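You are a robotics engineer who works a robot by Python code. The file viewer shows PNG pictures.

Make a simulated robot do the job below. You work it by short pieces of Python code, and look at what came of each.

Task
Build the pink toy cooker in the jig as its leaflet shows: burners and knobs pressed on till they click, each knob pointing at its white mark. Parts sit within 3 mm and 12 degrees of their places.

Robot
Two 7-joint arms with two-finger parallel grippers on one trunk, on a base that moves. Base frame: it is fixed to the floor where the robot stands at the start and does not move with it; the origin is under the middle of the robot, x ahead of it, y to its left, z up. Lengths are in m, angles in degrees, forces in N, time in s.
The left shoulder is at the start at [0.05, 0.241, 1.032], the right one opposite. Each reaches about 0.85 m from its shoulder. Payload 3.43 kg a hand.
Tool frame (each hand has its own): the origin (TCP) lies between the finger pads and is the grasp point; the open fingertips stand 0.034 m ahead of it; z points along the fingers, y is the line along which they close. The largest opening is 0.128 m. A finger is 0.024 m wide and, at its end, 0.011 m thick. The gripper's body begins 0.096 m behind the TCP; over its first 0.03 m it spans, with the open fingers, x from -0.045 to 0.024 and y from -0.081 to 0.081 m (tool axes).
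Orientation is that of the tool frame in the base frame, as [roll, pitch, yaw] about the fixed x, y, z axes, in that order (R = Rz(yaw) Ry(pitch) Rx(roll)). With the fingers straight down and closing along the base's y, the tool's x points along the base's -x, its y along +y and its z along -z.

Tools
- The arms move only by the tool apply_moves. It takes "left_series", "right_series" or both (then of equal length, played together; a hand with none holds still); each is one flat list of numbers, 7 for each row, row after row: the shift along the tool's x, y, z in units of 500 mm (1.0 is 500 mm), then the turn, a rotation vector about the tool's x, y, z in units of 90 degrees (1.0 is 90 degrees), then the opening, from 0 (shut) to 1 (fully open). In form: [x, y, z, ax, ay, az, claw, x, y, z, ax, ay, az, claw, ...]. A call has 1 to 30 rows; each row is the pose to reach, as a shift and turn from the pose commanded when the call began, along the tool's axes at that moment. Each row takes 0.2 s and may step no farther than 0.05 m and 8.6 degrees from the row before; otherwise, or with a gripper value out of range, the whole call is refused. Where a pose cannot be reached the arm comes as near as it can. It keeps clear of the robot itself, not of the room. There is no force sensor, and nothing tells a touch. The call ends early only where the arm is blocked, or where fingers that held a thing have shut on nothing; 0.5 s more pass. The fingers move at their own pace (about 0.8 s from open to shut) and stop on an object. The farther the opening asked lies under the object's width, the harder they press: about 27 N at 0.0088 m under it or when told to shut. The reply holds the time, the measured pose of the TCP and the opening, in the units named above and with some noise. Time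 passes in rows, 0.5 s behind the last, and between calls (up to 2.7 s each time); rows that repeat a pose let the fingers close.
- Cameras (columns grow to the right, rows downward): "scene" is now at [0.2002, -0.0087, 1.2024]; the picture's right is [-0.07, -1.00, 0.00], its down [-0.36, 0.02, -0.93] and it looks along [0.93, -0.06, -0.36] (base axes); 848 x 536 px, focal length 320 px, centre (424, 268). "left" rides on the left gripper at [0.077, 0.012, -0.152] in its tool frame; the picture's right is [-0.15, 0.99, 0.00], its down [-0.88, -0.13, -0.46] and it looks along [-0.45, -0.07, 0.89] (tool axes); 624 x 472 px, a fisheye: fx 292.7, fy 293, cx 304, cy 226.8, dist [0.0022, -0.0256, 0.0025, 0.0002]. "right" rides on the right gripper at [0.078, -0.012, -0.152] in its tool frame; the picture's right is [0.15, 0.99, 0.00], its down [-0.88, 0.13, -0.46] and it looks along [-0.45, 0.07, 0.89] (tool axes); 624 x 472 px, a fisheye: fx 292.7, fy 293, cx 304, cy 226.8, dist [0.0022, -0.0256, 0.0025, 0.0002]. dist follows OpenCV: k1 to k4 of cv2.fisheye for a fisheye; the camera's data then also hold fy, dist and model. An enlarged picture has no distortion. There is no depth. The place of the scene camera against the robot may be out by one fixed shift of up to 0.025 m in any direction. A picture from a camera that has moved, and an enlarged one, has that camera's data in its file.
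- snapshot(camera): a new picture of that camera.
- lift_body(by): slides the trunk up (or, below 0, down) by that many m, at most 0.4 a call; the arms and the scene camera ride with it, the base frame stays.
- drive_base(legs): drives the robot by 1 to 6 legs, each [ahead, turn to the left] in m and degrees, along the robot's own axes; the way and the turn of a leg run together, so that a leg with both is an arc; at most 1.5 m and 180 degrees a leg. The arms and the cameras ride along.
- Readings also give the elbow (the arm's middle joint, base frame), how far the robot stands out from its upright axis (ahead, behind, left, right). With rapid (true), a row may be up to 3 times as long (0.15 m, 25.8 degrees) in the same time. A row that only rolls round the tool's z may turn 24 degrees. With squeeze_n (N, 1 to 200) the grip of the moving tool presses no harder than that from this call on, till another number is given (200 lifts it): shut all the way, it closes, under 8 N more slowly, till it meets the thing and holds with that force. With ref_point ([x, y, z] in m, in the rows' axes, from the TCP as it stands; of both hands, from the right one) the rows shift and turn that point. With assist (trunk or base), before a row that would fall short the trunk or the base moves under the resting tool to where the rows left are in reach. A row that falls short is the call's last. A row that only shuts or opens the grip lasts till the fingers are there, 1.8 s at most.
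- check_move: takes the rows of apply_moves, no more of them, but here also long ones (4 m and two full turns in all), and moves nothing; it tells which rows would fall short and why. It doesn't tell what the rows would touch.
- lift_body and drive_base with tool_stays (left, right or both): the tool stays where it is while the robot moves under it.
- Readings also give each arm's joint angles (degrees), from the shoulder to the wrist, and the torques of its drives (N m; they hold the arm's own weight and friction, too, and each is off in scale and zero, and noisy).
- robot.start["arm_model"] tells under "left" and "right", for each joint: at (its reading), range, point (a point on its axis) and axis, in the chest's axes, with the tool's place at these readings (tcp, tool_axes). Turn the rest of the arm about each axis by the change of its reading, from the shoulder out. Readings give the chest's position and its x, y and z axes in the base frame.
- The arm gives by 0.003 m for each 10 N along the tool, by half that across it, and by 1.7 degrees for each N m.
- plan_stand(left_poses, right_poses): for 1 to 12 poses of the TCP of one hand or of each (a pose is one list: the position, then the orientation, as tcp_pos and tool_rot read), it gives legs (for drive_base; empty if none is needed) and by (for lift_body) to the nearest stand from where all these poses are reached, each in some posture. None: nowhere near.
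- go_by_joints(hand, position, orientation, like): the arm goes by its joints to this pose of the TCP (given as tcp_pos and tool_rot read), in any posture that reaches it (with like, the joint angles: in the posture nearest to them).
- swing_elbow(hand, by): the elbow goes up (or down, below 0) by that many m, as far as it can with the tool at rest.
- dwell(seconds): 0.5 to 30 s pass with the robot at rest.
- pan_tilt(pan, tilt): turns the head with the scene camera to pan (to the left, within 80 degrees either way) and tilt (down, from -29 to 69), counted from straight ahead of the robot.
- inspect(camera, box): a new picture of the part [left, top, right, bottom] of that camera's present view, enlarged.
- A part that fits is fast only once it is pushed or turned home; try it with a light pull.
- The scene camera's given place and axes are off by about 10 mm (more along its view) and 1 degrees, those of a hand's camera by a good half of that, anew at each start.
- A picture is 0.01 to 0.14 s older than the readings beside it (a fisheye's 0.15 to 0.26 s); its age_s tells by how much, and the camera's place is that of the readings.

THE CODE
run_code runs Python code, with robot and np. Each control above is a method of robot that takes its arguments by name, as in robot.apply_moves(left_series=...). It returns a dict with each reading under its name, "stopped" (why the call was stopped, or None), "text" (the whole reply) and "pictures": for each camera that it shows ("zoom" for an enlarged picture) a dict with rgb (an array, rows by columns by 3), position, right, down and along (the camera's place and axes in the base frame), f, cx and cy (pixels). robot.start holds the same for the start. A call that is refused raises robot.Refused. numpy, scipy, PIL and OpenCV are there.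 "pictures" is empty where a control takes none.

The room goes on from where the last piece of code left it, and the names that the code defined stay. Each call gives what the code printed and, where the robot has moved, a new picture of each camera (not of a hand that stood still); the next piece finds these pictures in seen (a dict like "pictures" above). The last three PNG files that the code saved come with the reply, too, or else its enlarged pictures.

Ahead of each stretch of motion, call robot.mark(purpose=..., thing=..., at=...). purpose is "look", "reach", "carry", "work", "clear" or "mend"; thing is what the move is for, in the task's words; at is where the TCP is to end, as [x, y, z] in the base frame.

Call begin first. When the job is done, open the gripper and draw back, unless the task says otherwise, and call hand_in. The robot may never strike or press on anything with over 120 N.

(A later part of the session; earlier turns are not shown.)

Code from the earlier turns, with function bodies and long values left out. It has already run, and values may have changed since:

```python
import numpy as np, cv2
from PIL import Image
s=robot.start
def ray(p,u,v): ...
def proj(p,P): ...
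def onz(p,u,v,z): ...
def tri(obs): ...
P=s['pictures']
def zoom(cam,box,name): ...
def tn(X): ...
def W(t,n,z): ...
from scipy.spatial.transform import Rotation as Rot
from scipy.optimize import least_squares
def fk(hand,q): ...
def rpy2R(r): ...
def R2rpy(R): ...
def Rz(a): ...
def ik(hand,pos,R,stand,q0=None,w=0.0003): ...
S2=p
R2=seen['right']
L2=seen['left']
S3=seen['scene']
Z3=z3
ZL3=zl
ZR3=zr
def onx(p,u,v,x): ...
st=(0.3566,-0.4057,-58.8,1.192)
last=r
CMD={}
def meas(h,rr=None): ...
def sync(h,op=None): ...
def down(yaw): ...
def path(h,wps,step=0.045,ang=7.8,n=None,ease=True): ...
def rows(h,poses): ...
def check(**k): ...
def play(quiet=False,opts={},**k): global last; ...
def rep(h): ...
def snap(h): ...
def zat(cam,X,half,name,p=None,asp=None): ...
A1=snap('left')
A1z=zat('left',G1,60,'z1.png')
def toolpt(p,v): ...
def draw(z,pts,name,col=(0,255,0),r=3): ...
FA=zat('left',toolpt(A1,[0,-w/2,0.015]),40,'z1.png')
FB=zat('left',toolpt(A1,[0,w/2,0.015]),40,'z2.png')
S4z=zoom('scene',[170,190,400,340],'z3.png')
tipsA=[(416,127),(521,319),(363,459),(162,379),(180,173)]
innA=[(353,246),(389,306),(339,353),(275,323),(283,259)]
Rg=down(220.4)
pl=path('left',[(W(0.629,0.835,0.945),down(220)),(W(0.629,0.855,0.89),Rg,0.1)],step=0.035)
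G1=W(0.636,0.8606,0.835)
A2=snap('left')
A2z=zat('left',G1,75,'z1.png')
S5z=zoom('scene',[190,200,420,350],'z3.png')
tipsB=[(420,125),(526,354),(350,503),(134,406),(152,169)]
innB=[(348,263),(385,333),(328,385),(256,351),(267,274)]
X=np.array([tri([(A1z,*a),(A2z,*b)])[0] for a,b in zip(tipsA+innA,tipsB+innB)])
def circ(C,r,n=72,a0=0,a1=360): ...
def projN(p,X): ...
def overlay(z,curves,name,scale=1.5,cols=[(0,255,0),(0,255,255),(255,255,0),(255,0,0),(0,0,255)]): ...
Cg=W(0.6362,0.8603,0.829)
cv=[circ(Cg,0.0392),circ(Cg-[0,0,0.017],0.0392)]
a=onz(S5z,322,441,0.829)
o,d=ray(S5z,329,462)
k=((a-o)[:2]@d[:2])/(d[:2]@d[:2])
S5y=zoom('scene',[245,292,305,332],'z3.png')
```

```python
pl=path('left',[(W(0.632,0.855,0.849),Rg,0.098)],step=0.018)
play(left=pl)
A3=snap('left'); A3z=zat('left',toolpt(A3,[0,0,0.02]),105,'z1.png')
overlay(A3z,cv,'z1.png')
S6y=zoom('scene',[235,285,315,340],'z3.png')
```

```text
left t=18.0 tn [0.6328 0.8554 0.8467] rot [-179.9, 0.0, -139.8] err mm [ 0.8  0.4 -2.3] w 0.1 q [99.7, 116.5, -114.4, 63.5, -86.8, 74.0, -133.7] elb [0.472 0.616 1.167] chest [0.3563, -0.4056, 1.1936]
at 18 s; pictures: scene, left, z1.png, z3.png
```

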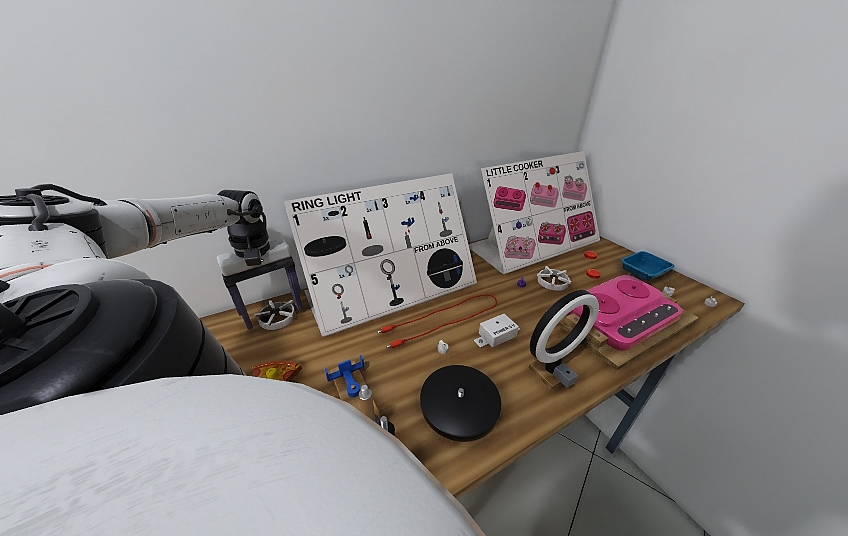

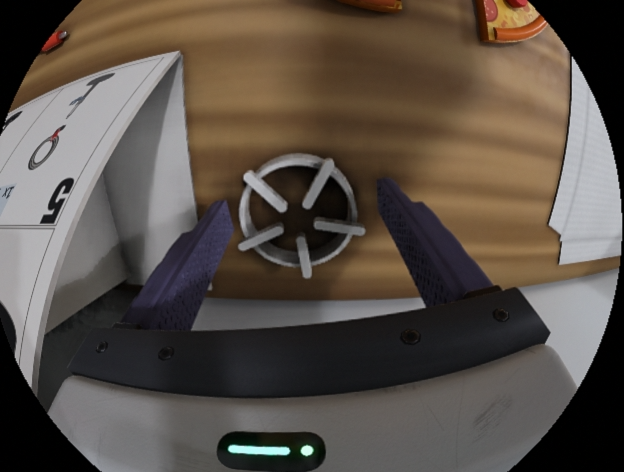

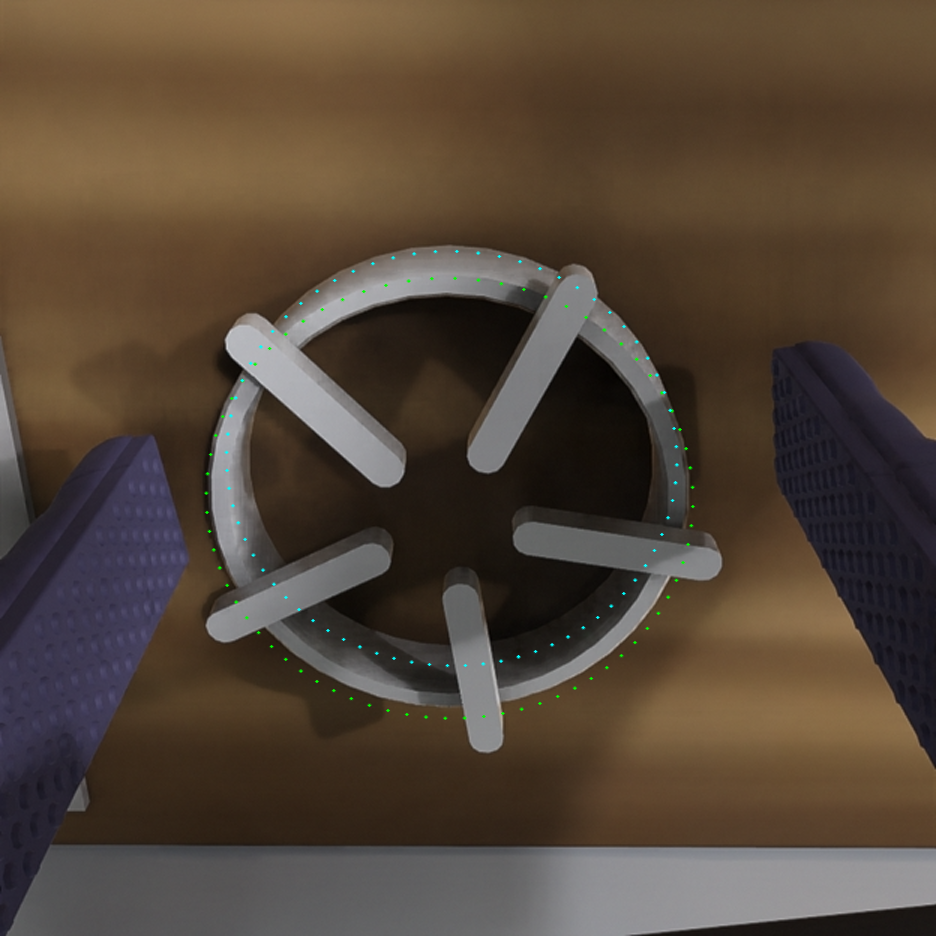

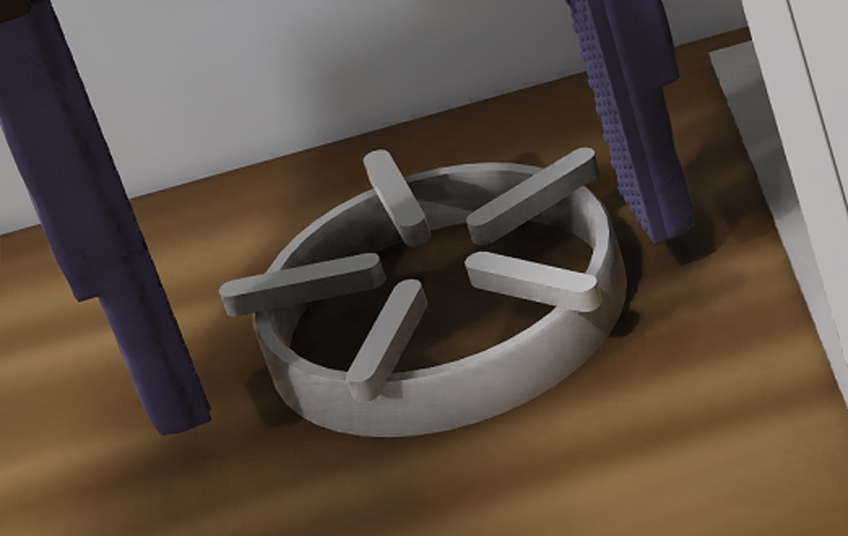

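```python
def camR(p):
    M=np.c_[p['right'],p['down'],p['along']]; U,_,V=np.linalg.svd(M); return U@V
MS={'left':[],'right':[]}
def addmount(h,p,tool): MS[h].append((tool[1].T@(p['position']-tool[0]),tool[1].T@camR(p)))
for h in MS: addmount(h,P[h],meas(h,s))
for p in (A1,A2,A3): addmount('left',p,p['tool'])
addmount('left',L2,(np.array([0.4186,0.1403,1.2389]),rpy2R([180,0,-179.9])))
addmount('right',R2,(np.array([0.3907,-0.2023,1.2598]),rpy2R([179.9,0,180])))
def mount(h):
    return np.mean([m[0] for m in MS[h]],0),Rot.from_matrix(np.array([m[1] for m in MS[h]])).mean().as_matrix()
print([m[0] for m in MS['left']],mount('left'))
def toolof(h,p):
    t,Rm=mount(h); R=camR(p)@Rm.T; return p['position']-R@t,R
def corr(p,c,dw=None):
    q=dict(p); R=camR(p); pos=p['position']+R@c[3:]; R=R@Rot.from_rotvec(c[:3]).as_matrix()
    if dw is not None: pos=pos+dw[3:]; R=Rot.from_rotvec(dw[:3]).as_matrix()@R
    q['position']=pos; q['right'],q['down'],q['along']=R.T; return q
o3=(np.array([(577,290),(703,563),(487,735),(223,625),(243,343),(487,455),(531,538),(460,595),(374,557),(386,470)])+0.5)/1.5-0.5
s6=[(361,378),(229,289),(375,156),(583,155),(585,282),(410,285),(368,260),(412,222),(479,221),(476,258)]
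s5=[(336,423),(155,303),(358,120),(644,118),(646,293),(403,298),(349,263),(409,209),(497,209),(495,260)]
T1,T2,T3=[toolof('left',p) for p in (A1,A2,A3)]
def res(x,ret=False):
    cl,cs=x[:6],x[6:12]; d=x[12:36].reshape(4,6); g=x[36:42]; f=x[42:45]; E=x[45:].reshape(-1,3)
    a=g[3]+np.radians([144,72,0,-72,-144])
    G=np.vstack([g[:3]+np.c_[np.cos(a),np.sin(a),0*a]*r_ for r_ in g[4:6]])
    def fc(Tt,sx,sy,dw): return Tt[0]+dw[3:]+Tt[1]@np.array([sx*f[0],sy*(0.05+f[1]),f[2]])
    out=[]
    for p,o,dw in((A1z,tipsA+innA,d[0]),(A2z,tipsB+innB,d[1]),(A3z,o3,d[2])): out.append((projN(corr(p,cl,dw),G)-o).ravel()/1.0)
    for p,o,dw in((S6y,s6,None),(S5y,s5,d[3])): out.append((projN(corr(p,cs,dw),G)-o).ravel()/1.5)
    z6=np.zeros(6)
    out.append((projN(corr(FA,cl),[fc(T1,1,-1,z6),fc(T1,-1,-1,z6)])-[(318,130),(383,352)]).ravel()/1.5)
    out.append((projN(corr(FB,cl),[fc(T1,1,1,z6),fc(T1,-1,1,z6)])-[(277,141),(283,372)]).ravel()/1.5)
    out.append((projN(corr(S6y,cs),[fc(T3,1,1,d[2]),fc(T3,1,-1,d[2]),fc(T3,-1,-1,d[2])])-[(211,421),(656,245),(618,212)]).ravel()/2)
    out.append((projN(corr(S5y,cs,d[3]),[fc(T2,1,1,d[1]),fc(T2,1,-1,d[1])])-[(31,306),(669,68)]).ravel()/2)
    out.append((projN(corr(S4z,cs),[fc(T1,1,1,d[0]),fc(T1,1,-1,d[0])])-[(255,389),(452,325)]).ravel()/2)
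    for p,o,dw in((A1,[(229,121),(137,95)],d[0]),(A2,[(196,58.5),(92,37)],d[1]),(A3,[(180,50.5),(68,33)],d[2])): out.append((projN(corr(p,cl,dw),E)-o).ravel()/0.8)
    out.append((projN(corr(ZL3,cl),E)-[(357,270),(302,369)]).ravel()/2)
    out.append((projN(corr(S5z,cs,d[3]),E)-[(485,487),(683,473)]).ravel()/1.5)
    if ret: return out
    out+= [cl/([0.007]*3+[0.004]*3),cs/([0.014]*3+[0.015]*3),(d/([0.0015]*3+[0.0005]*3)).ravel(),(f-[0.012,0.001,0.034])/[0.0004,0.001,0.0005]]
    return np.concatenate(out)
x0=np.r_[np.zeros(36),G1,np.radians(40.4),0.042,0.012,0.012,0.001,0.034,W(0.71,0.747,0.812),W(0.818,0.70,0.815)]
so=least_squares(res,x0,x_scale=0.001); x=so.x; sd=np.sqrt(np.diag(np.linalg.inv(so.jac.T@so.jac)))
print(so.cost,[np.round(np.sqrt(np.mean(o**2)),2) for o in res(x,True)])
print('cl',x[:6],sd[:6]);print('cs',x[6:12],sd[6:12]);print(x[12:36].reshape(4,6));print('g',tn(x[36:39]),x[39:42],sd[36:42],'f',x[42:45]);print([tn(e) for e in x[45:].reshape(-1,3)])
print('grate in tool',T3[1].T@(x[36:39]-T3[0]-x[27:30]))
```

```text
[array([ 0.0774,  0.0129, -0.1534]), array([ 0.0761,  0.0116, -0.1532]), array([ 0.0754,  0.0127, -0.1532]), array([ 0.0766,  0.0121, -0.1527]), array([ 0.0783,  0.0121, -0.1533])] (array([ 0.0767,  0.0123, -0.1532]), array([[-0.1469, -0.8806, -0.4506],
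       [ 0.9891, -0.1306, -0.0674],
       [ 0.0005, -0.4556,  0.8902]]))
116.60649689835557 [np.float64(1.06), np.float64(1.36), np.float64(0.86), np.float64(1.15), np.float64(1.42), np.float64(1.01), np.float64(0.62), np.float64(3.14), np.float64(0.61), np.float64(0.67), np.float64(0.26), np.float64(0.28), np.float64(0.48), np.float64(0.34), np.float64(0.36)]
cl [ 0.0029 -0.0033 -0.0026  0.0006 -0.001   0.0065] [0.0027 0.0027 0.0012 0.0006 0.0006 0.0011]
cs [ 0.0007  0.0108 -0.001  -0.0027  0.0174  0.013 ] [0.003  0.0032 0.0025 0.0027 0.0025 0.0038]
[[-0.0018  0.0003 -0.0003 -0.0005 -0.0003  0.0002]
 [ 0.001   0.0003  0.0007  0.0005  0.0001 -0.0003]
 [-0.0002 -0.0043 -0.0009  0.      0.0002  0.0001]
 [ 0.0001  0.0006 -0.0001  0.      0.0001 -0.0001]]
g [0.637  0.8641 0.822 ] [0.7082 0.0433 0.0136] [0.0005 0.0004 0.0007 0.0019 0.0002 0.0001] f [0.0116 0.001  0.0339]
[array([0.7133, 0.7476, 0.8047]), array([0.8236, 0.7005, 0.8043])]
grate in tool [-0.0078 -0.0051  0.0244]
at 18 s; pictures: none, as the robot has not moved
```

```python
CAL={'left':x[:6].copy(),'scene':x[6:12].copy(),'right':np.zeros(6)}
pg=CMD['left'][0]+Rg@np.array([-0.002,0,0.009])
play(left=[(pg+[0,0,0.003],Rg,0.098),(pg,Rg,0.098),(pg,Rg,0.069),(pg,Rg,0.069)])
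A4=snap('left'); A4z=zat('left',toolpt(A4,[0,0,0.02]),105,'z1.png')
S7y=zoom('scene',[235,285,315,340],'z3.png')
```

```text
left t=19.6 tn [0.6337 0.8567 0.8386] rot [-180.0, -0.1, -139.8] err mm [ 2.  -0.2 -1.4] w 0.0797 q [100.6, 115.7, -116.7, 62.2, -86.0, 72.7, -134.2] elb [0.473 0.617 1.161] chest [0.3562, -0.4056, 1.1936]
at 20 s; pictures: scene, left, z1.png, z3.png
```

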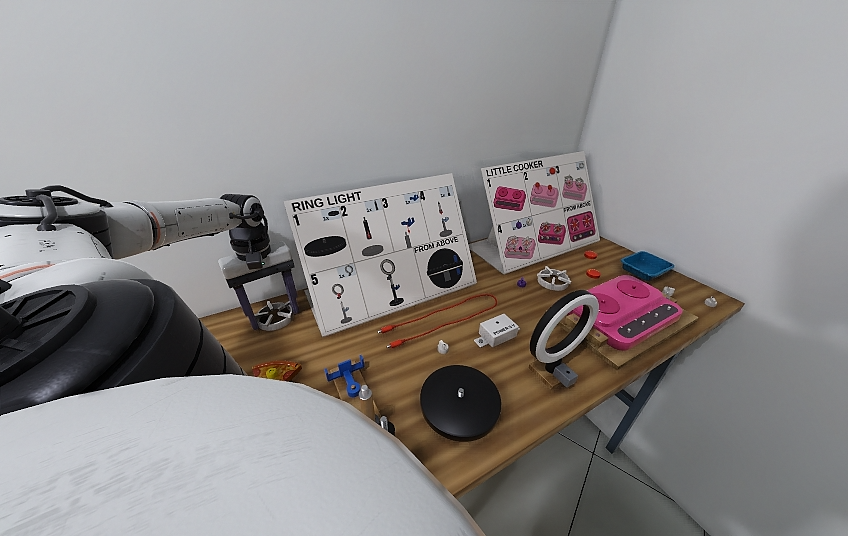

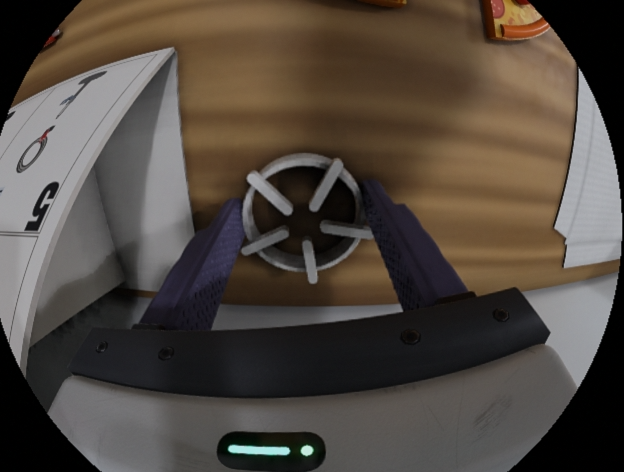

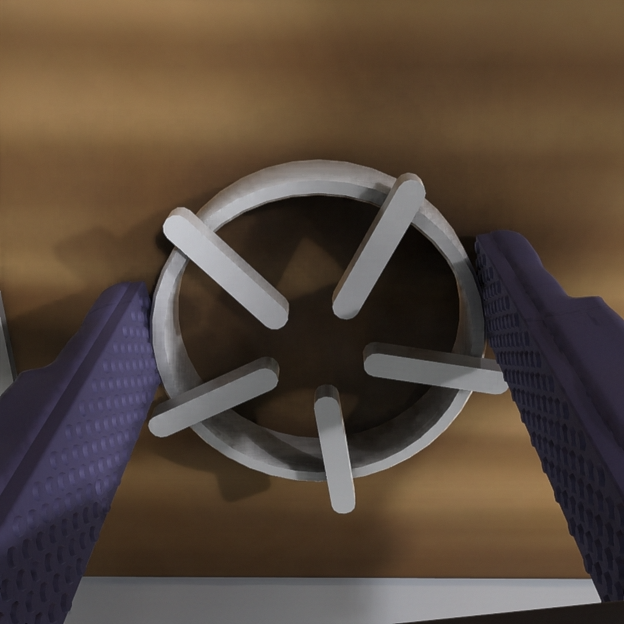

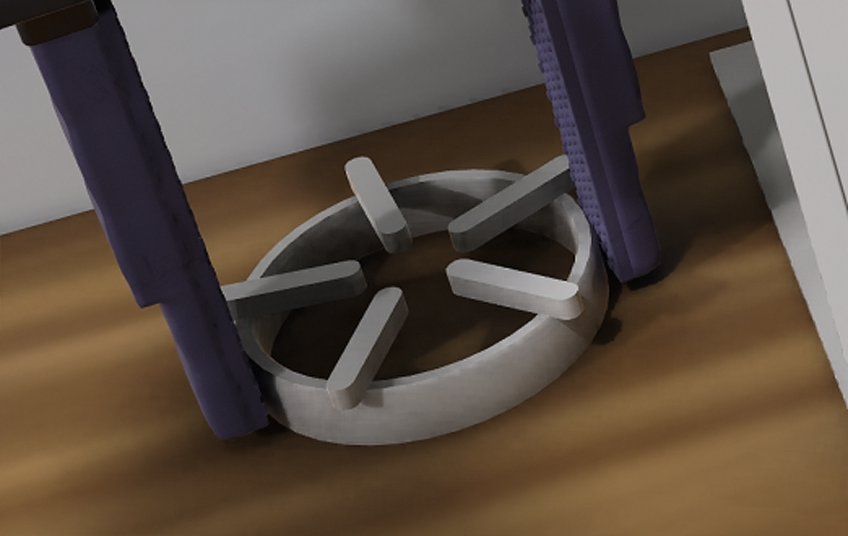

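```python
def mirror(p,stand):
    x_,y_,h_,zc=stand; nrm=Rz(h_)[:,1]; M=np.eye(3)-2*np.outer(nrm,nrm); o=np.array([x_,y_,0]); q=dict(p)
    q['position']=o+M@(p['position']-o)
    for k in('right','down','along'): q[k]=M@p[k]
    return q
for a,b in [((80,372),(234,405)),((135,367),(222,383)),((206,237),(519,316))]:
    X,e=tri([(ZR3,*a),(mirror(ZR3,st),*b)]); print(Rz(st[2]).T@(X-[st[0],st[1],0]),e)
Z3c=corr(Z3,CAL['scene']);S3c=corr(S3,CAL['scene'])
POS={}
for nm,uv,z in [('red1',(324,141),0.81),('red2',(313,70),0.81),('grate',(172,155),0.822),('purple',(48,184),0.81),('wk2',(610,215),0.81),('wk3',(772,256),0.81),
   ('pegL',(361,248),0.862),('pegR',(478,194),0.862),('s1',(458,360),0.848),('s4',(612,275),0.848)]:
    POS[nm]=onz(Z3c,*uv,z); print(nm,tn(POS[nm]))
POS['wk1']=onz(S3c,443,346,0.81); print(tn(POS['wk1']),tn(onz(corr(ZL3,CAL['left']),225,452,0.81)))
print('corner',tn(onz(S3c,745,303,0.80)),'edge',tn(onz(S3c,452,495,0.80)),'wall',tn(onz(S3c,700,530,0)),tn(onz(S3c,590,420,0)))
print('ringtop',tn(tri([(S3c,577,291),(corr(S2,CAL['scene']),273,224)])[0]))
def pose(nm,z,yaw): return [float(POS[nm][0]),float(POS[nm][1]),z,180,0,yaw]
print(robot.plan_stand(left_poses=[pose('pegL',0.89,-148),pose('s1',0.88,-148),pose('wk1',0.84,-148)],right_poses=[pose(k,0.84,-148) for k in('red1','red2','grate','wk2','wk3','purple')])['text'])
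for stt in [(1.095,0.14,32),(1.10,0.16,32),(1.12,0.15,25)]:
    sb=tuple(W(stt[0],stt[1],0)[:2])+(stt[2],1.192); print(stt)
    for h,nm,z in [('left','pegL',0.89),('left','s1',0.88),('left','wk1',0.84)]+[('right',k,0.84) for k in('red1','red2','grate','purple','wk2','wk3')]+[('right','s4',0.88),('right','s4',0.96),('right','pegR',0.89)]:
        q,e,ea,pp=ik(h,[POS[nm][0],POS[nm][1],z],down(212),sb,np.array([85,35,-90,80,-85,80,-120.]))
        print('  ',h,nm,q.round(),round(e,4),round(ea,1),tn(pp[3]).round(3))
```

```text
[ 0.1488 -0.0758  0.9972] [0.0002012663774870994, 0.00020406709594237852]
[ 0.148  -0.0392  1.0227] [0.0007085145997601993, 0.0007088692957067848]
[ 0.1589 -0.0881  1.1611] [0.00032484352971678563, 0.00032531573896232195]
red1 [1.4544 0.6251 0.81  ]
red2 [1.5381 0.6984 0.81  ]
grate [1.3237 0.655  0.822 ]
purple [1.2342 0.6823 0.81  ]
wk2 [1.5474 0.4711 0.81  ]
wk3 [1.5947 0.395  0.81  ]
pegL [1.2918 0.4954 0.862 ]
pegR [1.4052 0.4951 0.862 ]
s1 [1.2709 0.4168 0.848 ]
s4 [1.4198 0.4168 0.848 ]
[0.9276 0.5917 0.81  ] [0.9301 0.5921 0.81  ]
corner [1.6851 0.3547 0.8   ] edge [0.796  0.3553 0.8   ] wall [1.6793 0.1127 0.    ] [1.694  0.5501 0.    ]
ringtop [1.0661 0.4217 1.0088]
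legs: [[0.0, 7.1], [0.6047, 0.0], [0.0, 82.9]]
by: 0.0
(1.095, 0.14, 32)
   left pegL [ 80. -23. -93.  64. -98.  87. -92.] 0.0001 0.0 [0.993 0.463 1.145]
   left s1 [ 82. -20. -98.  84. -97.  84. -76.] 0.0 0.0 [0.977 0.472 1.151]
   left wk1 [  81.   38.  -99.   99. -100.   77. -117.] 0.0 0.0 [0.677 0.441 1.147]
   right red1 [  80.   58.  -97.   88.  -95.   74. -149.] 0.0 0.0 [1.588 0.369 1.158]
   right red2 [  79.   49.  -93.   56.  -90.   76. -172.] 0.0009 0.4 [1.556 0.406 1.148]
   right grate [  81.   40.  -98.   84.  -96.   76. -134.] 0.0 0.0 [1.518 0.438 1.15 ]
   right purple [  81.   24.  -97.   72.  -95.   77. -130.] 0.0 0.0 [1.444 0.478 1.145]
   right wk2 [  76.   90.  -99.  113.  -99.   69. -155.] 0.0 0.0 [1.646 0.209 1.184]
   right wk3 [  73.  106. -100.  118.  -99.   65. -166.] 0.0 0.0 [1.64  0.128 1.207]
   right s4 [  78.   86.  -97.  139. -105.   78. -126.] 0.0 0.0 [1.644 0.228 1.182]
   right s4 [  88.   89.  -87.  141.  -89.   91. -128.] 0.0 0.0 [1.645 0.218 1.192]
   right pegR [  83.   73.  -95.  125.  -99.   81. -128.] 0.0 0.0 [1.627 0.298 1.176]
(1.1, 0.16, 32)
   left pegL [ 84. -22. -97.  70. -93.  84. -88.] 0.0 0.0 [0.993 0.488 1.161]
   left s1 [ 82. -20. -98.  88. -97.  84. -72.] 0.0 0.0 [0.982 0.492 1.149]
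   left wk1 [  80.   41.  -99.  105. -101.   77. -115.] 0.0 0.0 [0.671 0.453 1.147]
   right red1 [  80.   61.  -98.   94.  -96.   74. -145.] 0.0 0.0 [1.601 0.377 1.16 ]
   right red2 [  79.   53.  -95.   64.  -90.   75. -169.] 0.0 0.0 [1.576 0.41  1.153]
   right grate [  81.   42.  -98.   90.  -97.   76. -130.] 0.0 0.0 [1.532 0.452 1.151]
   right purple [  81.   26.  -98.   78.  -96.   77. -126.] 0.0 0.0 [1.458 0.494 1.145]
   right wk2 [  75.   93.  -99.  117. -101.   69. -154.] 0.0 0.0 [1.652 0.213 1.188]
   right wk3 [  72.  109. -101.  121. -100.   63. -166.] 0.0 0.0 [1.641 0.132 1.213]
   right s4 [  77.   89.  -98.  143. -107.   78. -124.] 0.0 0.0 [1.651 0.236 1.184]
   right s4 [  88.   90.  -87.  144.  -88.   91. -126.] 0.0024 0.8 [1.651 0.228 1.193]
   right pegR [  82.   75.  -96.  129. -100.   81. -125.] 0.0 0.0 [1.635 0.308 1.176]
(1.12, 0.15, 25)
   left pegL [ 85. -10. -97.  81. -94.  84. -82.] 0.0 0.0 [0.994 0.519 1.161]
   left s1 [ 82.  -9. -98.  97. -99.  85. -66.] 0.0 0.0 [0.99  0.518 1.146]
   left wk1 [  79.   54.  -99.  110. -102.   76. -115.] 0.0 0.0 [0.673 0.451 1.152]
   right red1 [  81.   45.  -98.   85.  -95.   76. -146.] 0.0 0.0 [1.598 0.373 1.153]
   right red2 [  80.   36.  -95.   51.  -90.   77. -172.] 0.0 0.0 [1.562 0.407 1.145]
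   right grate [  81.   26.  -98.   78.  -95.   77. -134.] 0.0 0.0 [1.518 0.437 1.146]
   right purple [  81.   10.  -98.   63.  -94.   78. -133.] 0.0 0.0 [1.435 0.469 1.141]
   right wk2 [  78.   78.  -99.  113. -101.   72. -150.] 0.0 0.0 [1.672 0.215 1.172]
   right wk3 [  75.   94.  -99.  120. -102.   68. -160.] 0.0 0.0 [1.673 0.128 1.19 ]
   right s4 [  80.   71.  -98.  136. -105.   81. -120.] 0.0 0.0 [1.665 0.251 1.17 ]
   right s4 [  90.   73.  -89.  139.  -89.   91. -121.] 0.0 0.0 [1.667 0.246 1.192]
   right pegR [  84.   59.  -96.  121.  -99.   82. -124.] 0.0 0.0 [1.64  0.314 1.171]
at 20 s; pictures: scene
```

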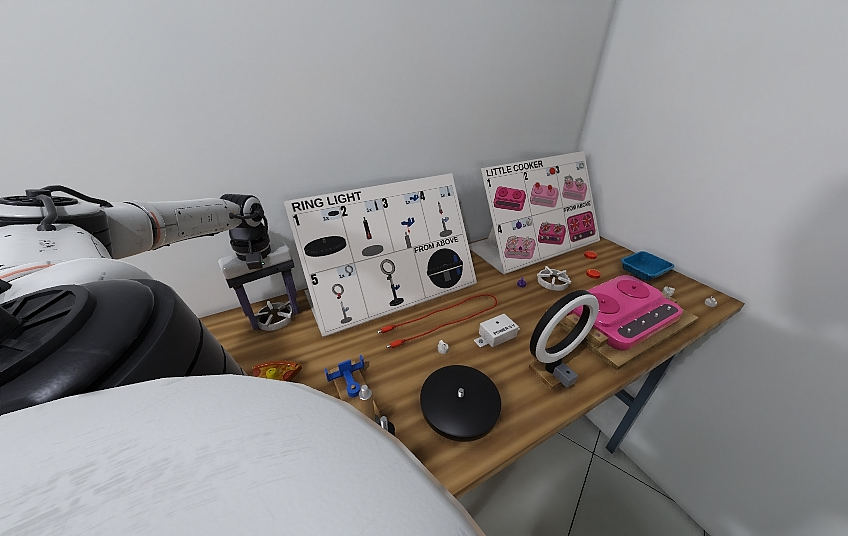

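```python
zb=zoom('right',[280,0,520,110],'z1.png'); print({k:v for k,v in zb.items() if k!='rgb'})
zw=zoom('scene',[540,380,780,532],'z2.png')
```

```text
{'position': array([ 0.3362, -0.7842,  1.4135]), 'right': array([ 0.7697,  0.6384, -0.0007]), 'down': array([ 0.5683, -0.6847,  0.4563]), 'along': array([ 0.2908, -0.3516, -0.8899]), 'f': 424.5, 'cx': 44.4, 'cy': 705.4, 'age_s': 0.212}
at 20 s; pictures: z1.png, z2.png
```

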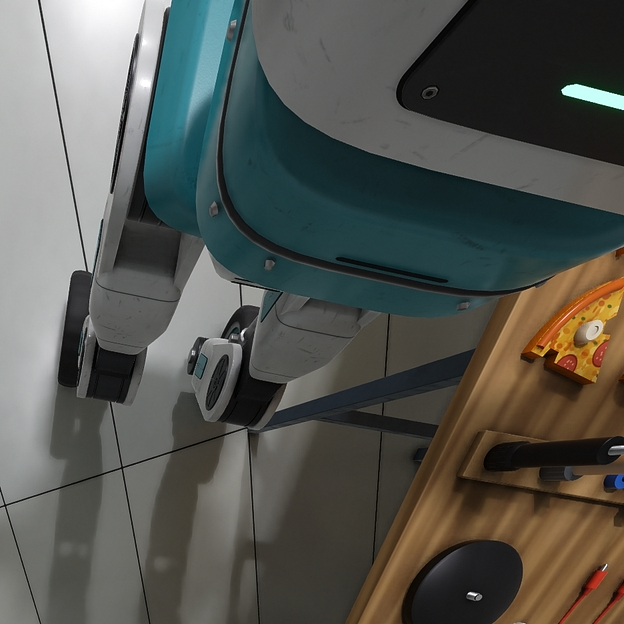

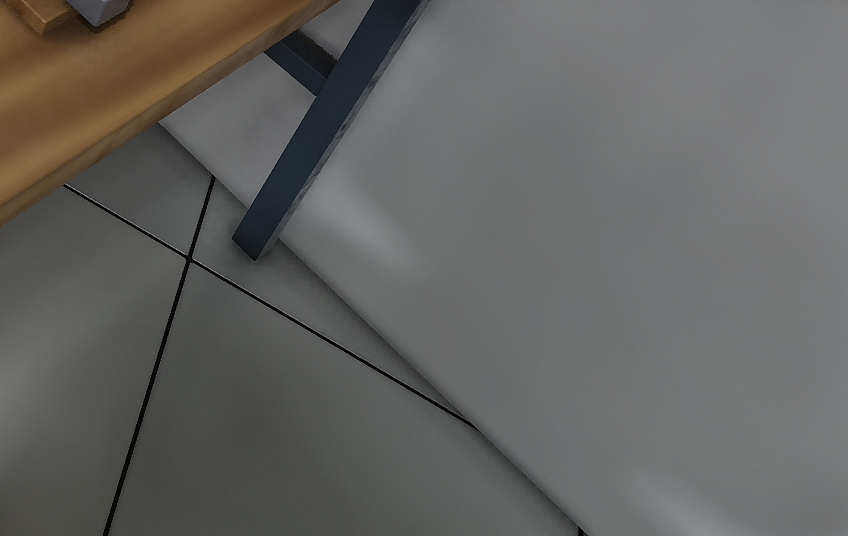

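```python
for a,b in [((80,397),(262,431)),((130,402),(208,421)),((178,302),(283,324)),((103,286),(355,337))]:
    X,e=tri([(zb,*a),(mirror(zb,st),*b)]); print(Rz(st[2]).T@(X-[st[0],st[1],0]),e)
for uv in [(145,5),(100,240),(120,160),(150,205),(60,360)]:
    print(uv,[ (Rz(st[2]).T@(onz(zb,*uv,z)-[st[0],st[1],0])).round(3) for z in (0.9,0.8,0.7,0.1)])
zwc=corr(zw,CAL['scene'])
for uv in [(160,122),(215,176),(476,427),(585,531)]: print(tn(onz(zwc,*uv,0)))
print(tn(onz(zb,252,432,0)), tn(onz(zb,505,300,0.8)), tn(onz(zb,362,620,0.8)))
```

```text
[ 0.16   -0.1725  0.4759] [0.000741526718537181, 0.0007429165212577703]
[ 0.1519 -0.0772  0.4461] [0.0035668951159421643, 0.0035670021042201686]
[ 0.073  -0.0727  0.6751] [0.0005062637117870207, 0.0005068300866165807]
[ 0.0724 -0.1735  0.6766] [0.0003281492428721608, 0.00033011113494066347]
(145, 5) [array([-0.01 , -0.187,  0.9  ]), array([-0.074, -0.182,  0.8  ]), array([-0.137, -0.177,  0.7  ]), array([-0.515, -0.146,  0.1  ])]
(100, 240) [array([ 0.116, -0.194,  0.9  ]), array([ 0.078, -0.191,  0.8  ]), array([ 0.04 , -0.187,  0.7  ]), array([-0.19 , -0.164,  0.1  ])]
(120, 160) [array([ 0.068, -0.188,  0.9  ]), array([ 0.02 , -0.183,  0.8  ]), array([-0.028, -0.178,  0.7  ]), array([-0.315, -0.148,  0.1  ])]
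(150, 205) [array([ 0.089, -0.157,  0.9  ]), array([ 0.046, -0.146,  0.8  ]), array([ 0.002, -0.135,  0.7  ]), array([-0.26 , -0.068,  0.1  ])]
(60, 360) [array([ 0.203, -0.215,  0.9  ]), array([ 0.182, -0.215,  0.8  ]), array([ 0.16 , -0.216,  0.7  ]), array([ 0.032, -0.218,  0.1  ])]
[1.6979 0.5779 0.    ]
[1.6963 0.4988 0.    ]
[1.6948 0.2004 0.    ]
[1.6951 0.1027 0.    ]
[0.6269 0.429  0.    ] [0.5956 0.3426 0.8   ] [0.9522 0.3561 0.8   ]
at 20 s; pictures: none, as the robot has not moved
```

```python
robot.mark(purpose="carry",thing="white burner grate, to the cooker",at=[float(v) for v in W(0.84,0.53,1.10)])
pl=path('left',[(W(0.63,0.845,0.89),Rg),(W(0.64,0.74,0.98),down(208)),(W(0.77,0.57,1.06),down(172)),(W(0.84,0.39,1.10),down(138))])
print(len(pl),check(left=pl))
for p_,R_,o_ in pl: print(tn(p_))
```

```text
15 every row is in reach
[0.6307 0.8524 0.8671]
[0.6294 0.8368 0.9045]
[0.6294 0.805  0.936 ]
[0.6332 0.766  0.9631]
[0.6433 0.7326 0.985 ]
[0.6624 0.7019 1.0037]
[0.6885 0.6702 1.0204]
[0.7177 0.6375 1.0352]
[0.7462 0.6039 1.0484]
[0.7703 0.5694 1.0602]
[0.7897 0.5332 1.0709]
[0.8067 0.4944 1.0808]
[0.8214 0.4537 1.0895]
[0.8342 0.4115 1.0969]
[0.84 0.39 1.1 ]
at 20 s; pictures: scene
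```

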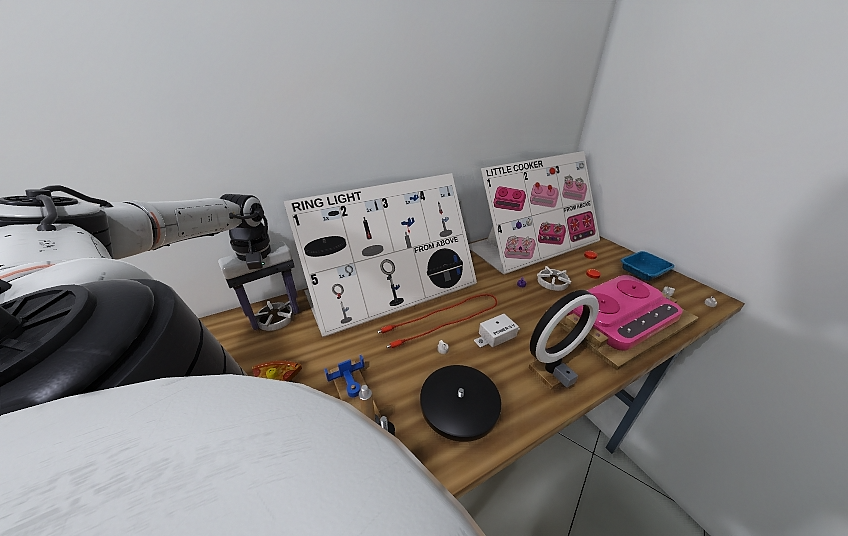

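```python
play(left=pl)
A5=snap('left'); addmount('left',A4,A4['tool']); addmount('left',A5,A5['tool'])
A5z=zat('left',toolpt(A5,[0,0,0.02]),105,'z1.png')
A5k=zat('left',POS['wk1'],25,'z2.png')
print(last['stands out'],last['robot x, y, heading'])
```

```text
left t=23.1 tn [0.84   0.3891 1.1007] rot [-179.9, 0.2, 137.9] err mm [ 0.  -0.9  0.7] w 0.0797 q [89.8, 72.0, -56.8, 128.8, -68.1, 115.0, -101.9] elb [0.7   0.618 1.201] chest [0.3573, -0.4048, 1.1919]
[0.437, 0.28, 0.599, 0.484] [0.3566, -0.4057, -58.8]
at 23 s; pictures: scene, left, z1.png, z2.png
```

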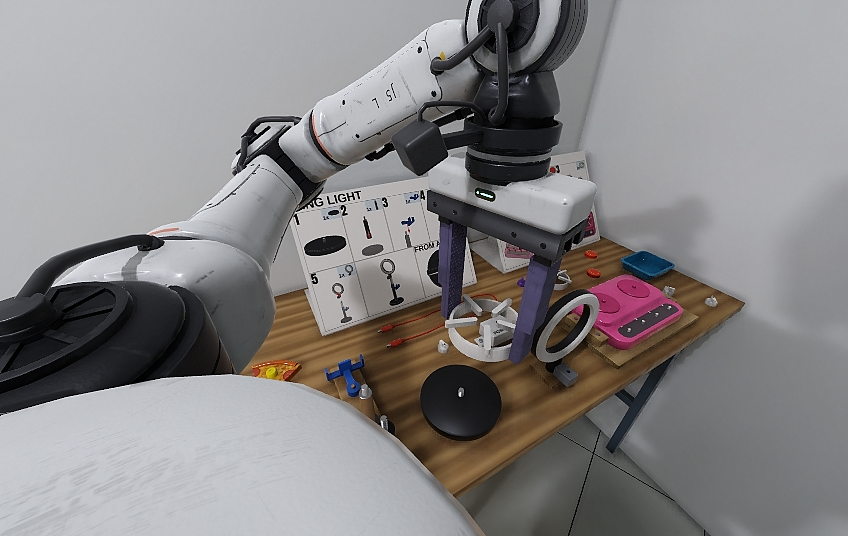

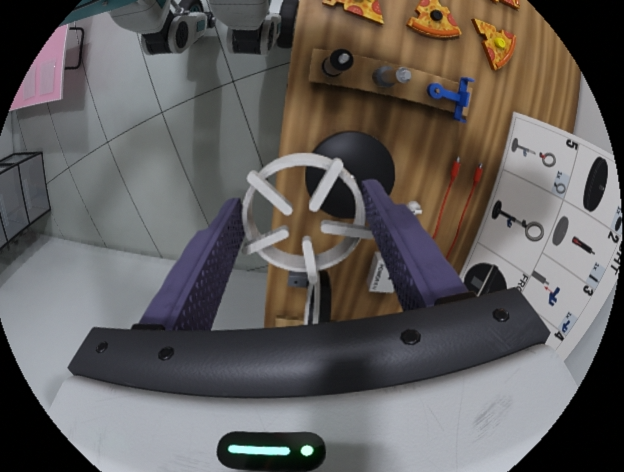

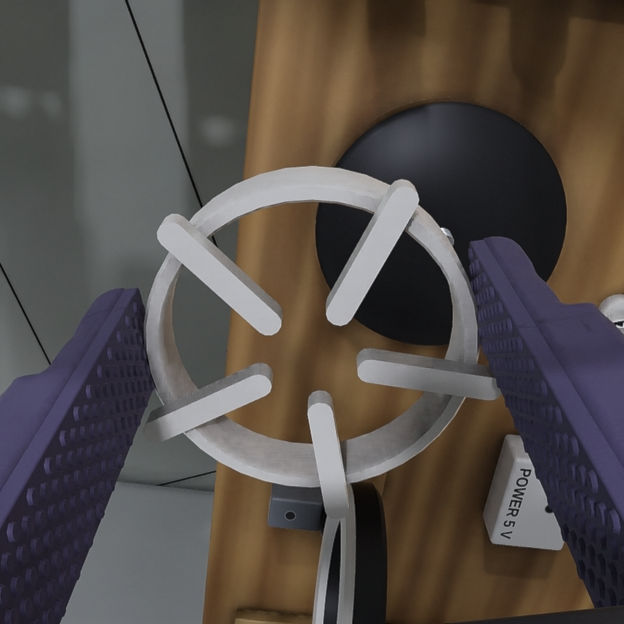

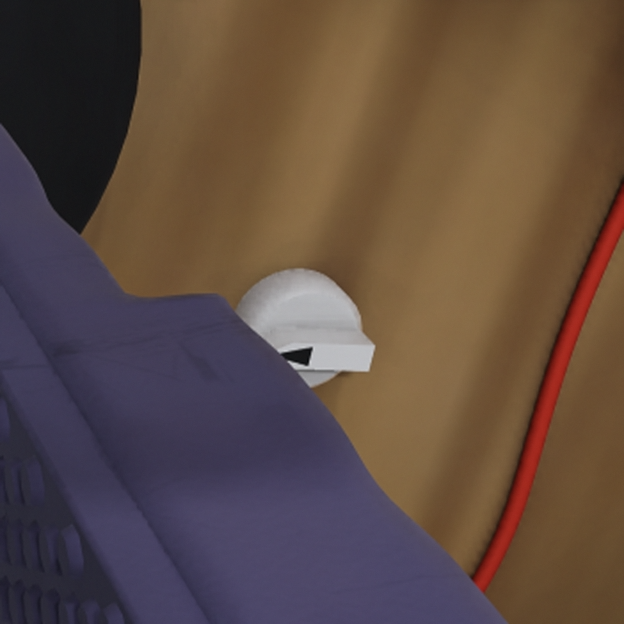

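```python
robot.mark(purpose="carry",thing="white burner grate, to the cooker",at=[float(v) for v in W(0.83,0.54,1.10)])
last=robot.drive_base(legs=[[0.398,0],[0.1196*np.radians(77.5),77.5]])
print(last['text'])
last=robot.pan_tilt(pan=-35,tilt=52)
sync('left');sync('right');rep('left');rep('right')
b=last['robot x, y, heading']; print(b,tn([b[0],b[1],0]))
```

```text
time: 29.0
left_tcp_pos: [0.8991, -0.415, 1.0993]
left_tool_rot: [-179.8, -0.2, -143.8]
left_gripper_width: 0.0797
left_joint angles: [89.5, 72.0, -56.8, 128.7, -68.1, 115.0, -101.8]
left_joint torques: [5.41, -0.69, 4.02, -1.05, 0.02, 0.08, 0.05]
left_elbow: [0.6861, -0.245, 1.2017]
right_tcp_pos: [1.1497, -0.8636, 1.2616]
right_tool_rot: [179.9, 0.0, -160.4]
right_gripper_width: 0.1278
right_joint angles: [132.2, 39.3, -90.3, 89.9, -55.1, 115.0, -121.5]
right_joint torques: [10.59, -2.05, 6.05, -2.36, -0.02, -0.17, 0.01]
right_elbow: [1.0785, -1.1196, 1.3626]
trunk travel left (down, up): [-0.363, 0.039]
robot x, y, heading: [0.7136, -0.8005, 19.4]
stands out: [0.437, 0.28, 0.598, 0.485]
chest position: [0.7122, -0.8035, 1.192]
chest axes: [[0.9421, 0.3353, 0.0002], [-0.3353, 0.9421, 0.0001], [-0.0001, -0.0002, 1.0]]
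head pan, tilt: [62.1, 33.1]
left t=31.1 tn [0.8279 0.5434 1.0992] rot [-179.8, -0.2, -143.8] err mm [0. 0. 0.] w 0.0797 q [89.5, 72.0, -56.8, 128.7, -68.1, 115.0, -101.8] elb [0.571 0.452 1.202] chest [0.7124, -0.8033, 1.192]
right t=31.1 tn [1.3409 0.5188 1.2615] rot [179.9, 0.0, -160.4] err mm [0. 0. 0.] w 0.1278 q [132.2, 39.3, -90.3, 89.9, -55.1, 115.0, -121.5] elb [1.522 0.32  1.36 ] chest [0.7124, -0.8033, 1.192]
[0.7137, -0.8005, 19.4] [1.0569 0.1818 0.    ]
at 31 s; pictures: scene, right, left
```

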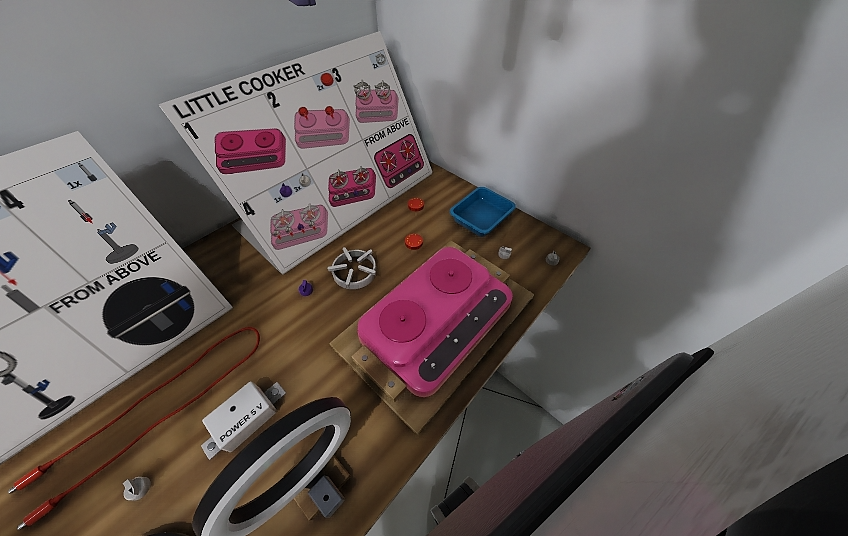

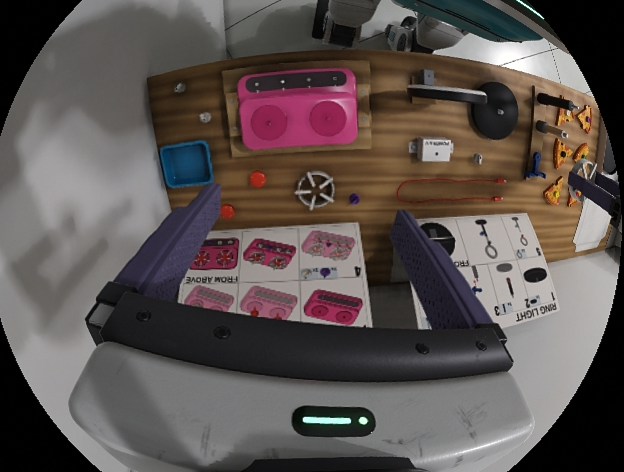

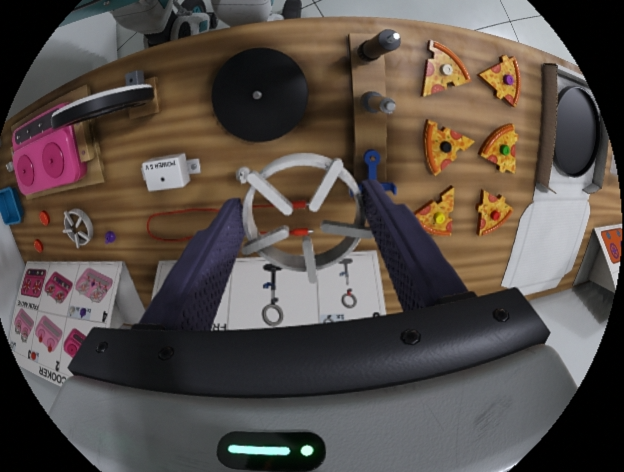

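```python
B0=snap('right'); addmount('right',B0,B0['tool']); SB0=snap('scene'); LB0=snap('left'); addmount('left',LB0,LB0['tool'])
B0c=zoom('right',[225,35,375,185],'z1.png')
SB0c=zoom('scene',[325,238,545,402],'z2.png')
SB0l=zoom('scene',[355,115,445,195],'z3.png')
```

```text
at 31 s; pictures: z1.png, z2.png, z3.png
```

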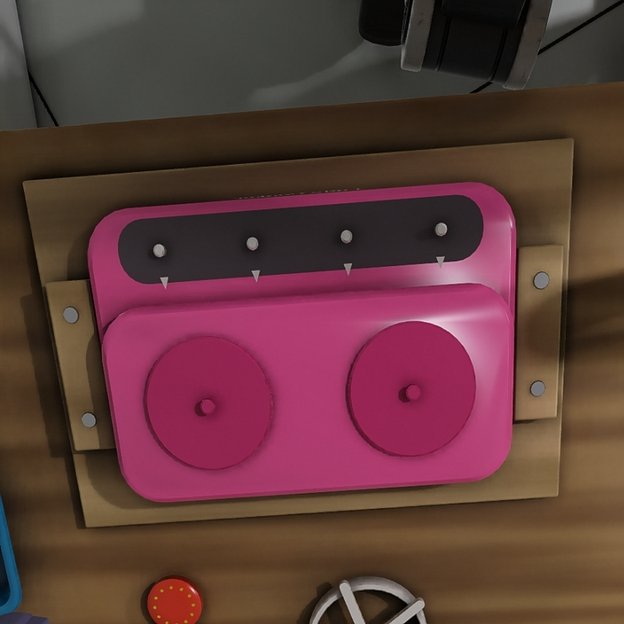

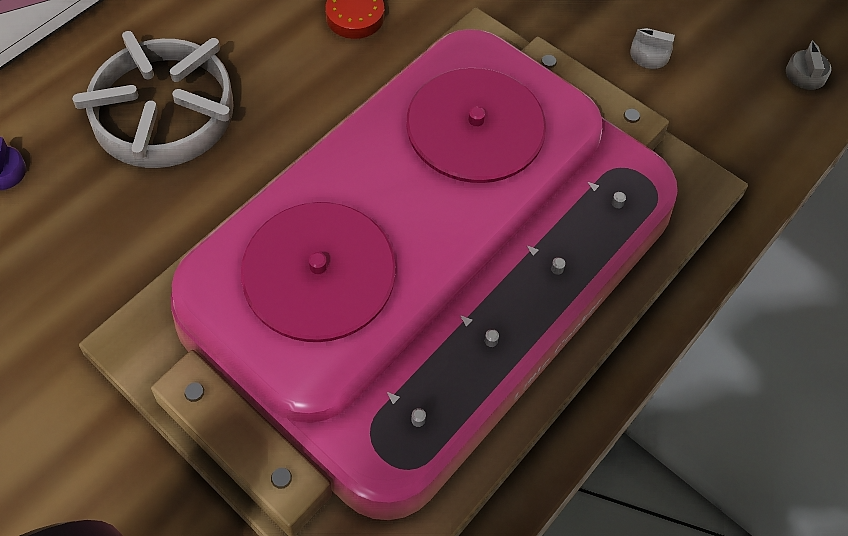

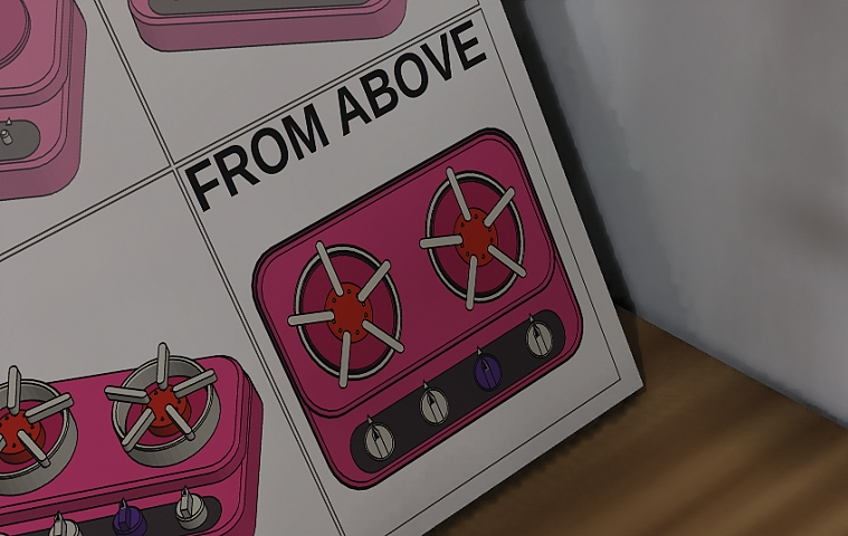

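```python
B0p=zoom('right',[210,115,370,275],'z1.png')
B0k=zoom('right',[160,70,225,135],'z2.png')
SB0s=zoom('scene',[405,290,525,385],'z3.png')
```

```text
at 31 s; pictures: z1.png, z2.png, z3.png
```

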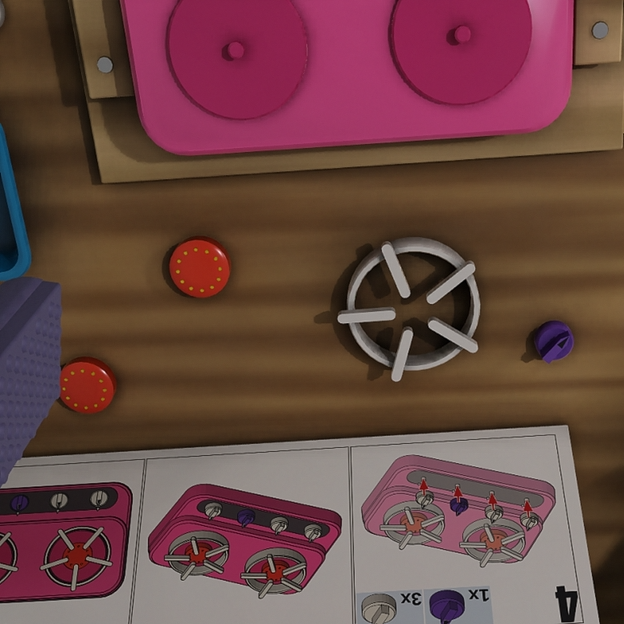

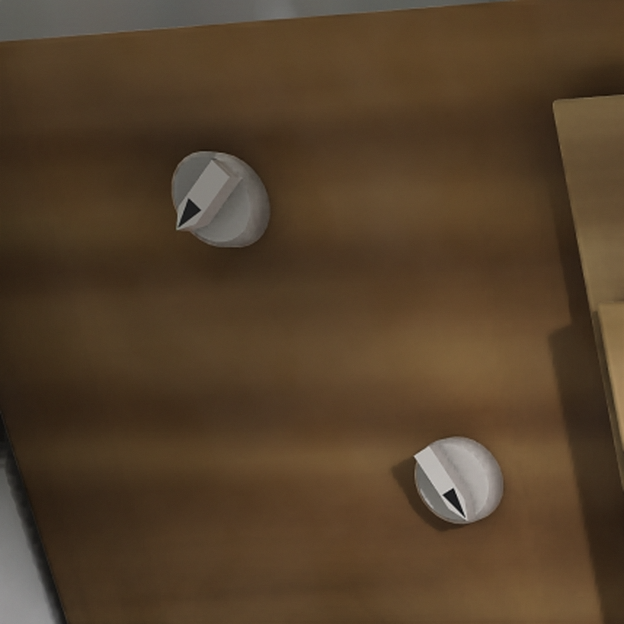

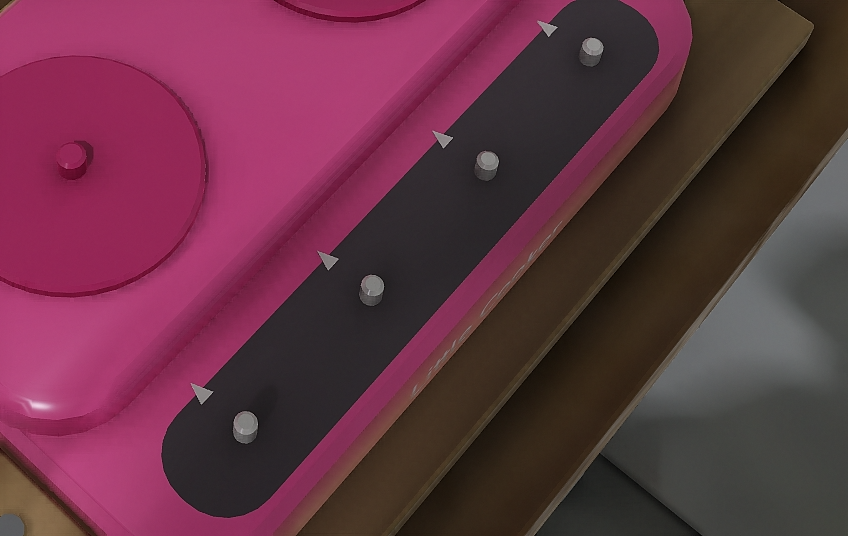

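```python
SB0p=zoom('scene',[280,190,450,300],'z1.png')
SB0k=zoom('scene',[485,228,570,282],'z2.png')
B0s=zoom('right',[250,30,345,125],'z3.png')
```

```text
at 31 s; pictures: z1.png, z2.png, z3.png
```

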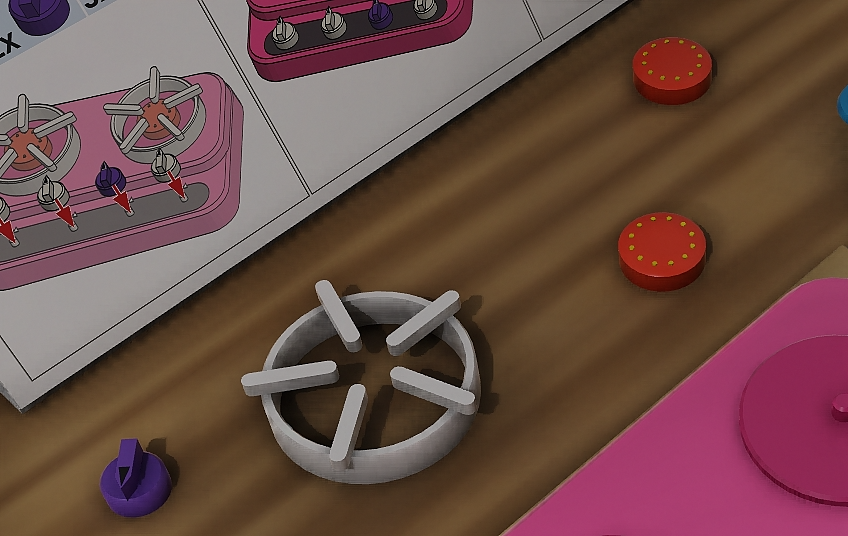

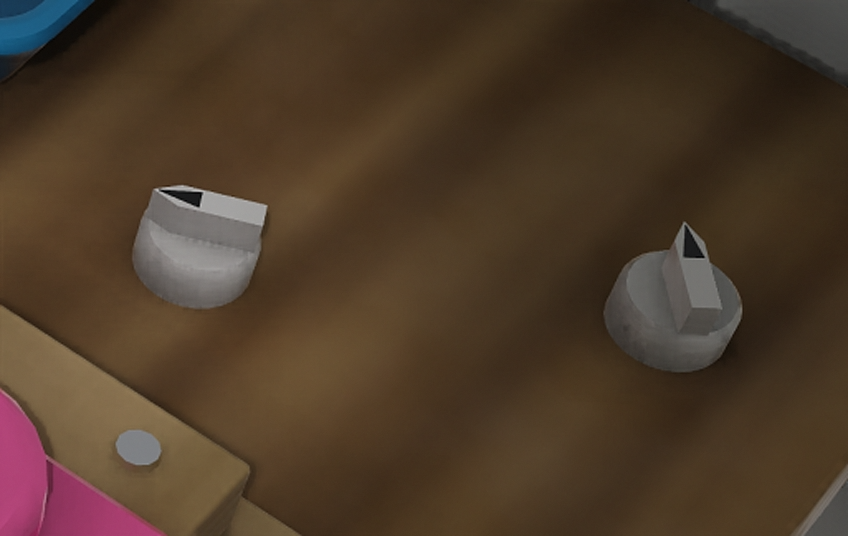

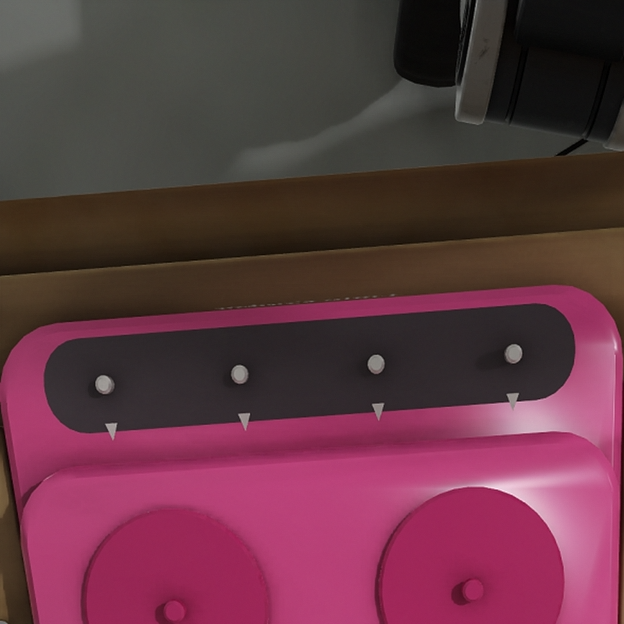

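```python
def fz(h,p,names=('z1.png','z2.png'),half=40):
    w=p['w']; return zat(h,toolpt(p,[0,-w/2,0.02]),half,names[0],p),zat(h,toolpt(p,[0,w/2,0.02]),half,names[1],p)
RFA,RFB=fz('right',B0)
LB0c=zoom('left',[5,95,125,255],'z3.png')
```

```text
at 31 s; pictures: z1.png, z2.png, z3.png
```

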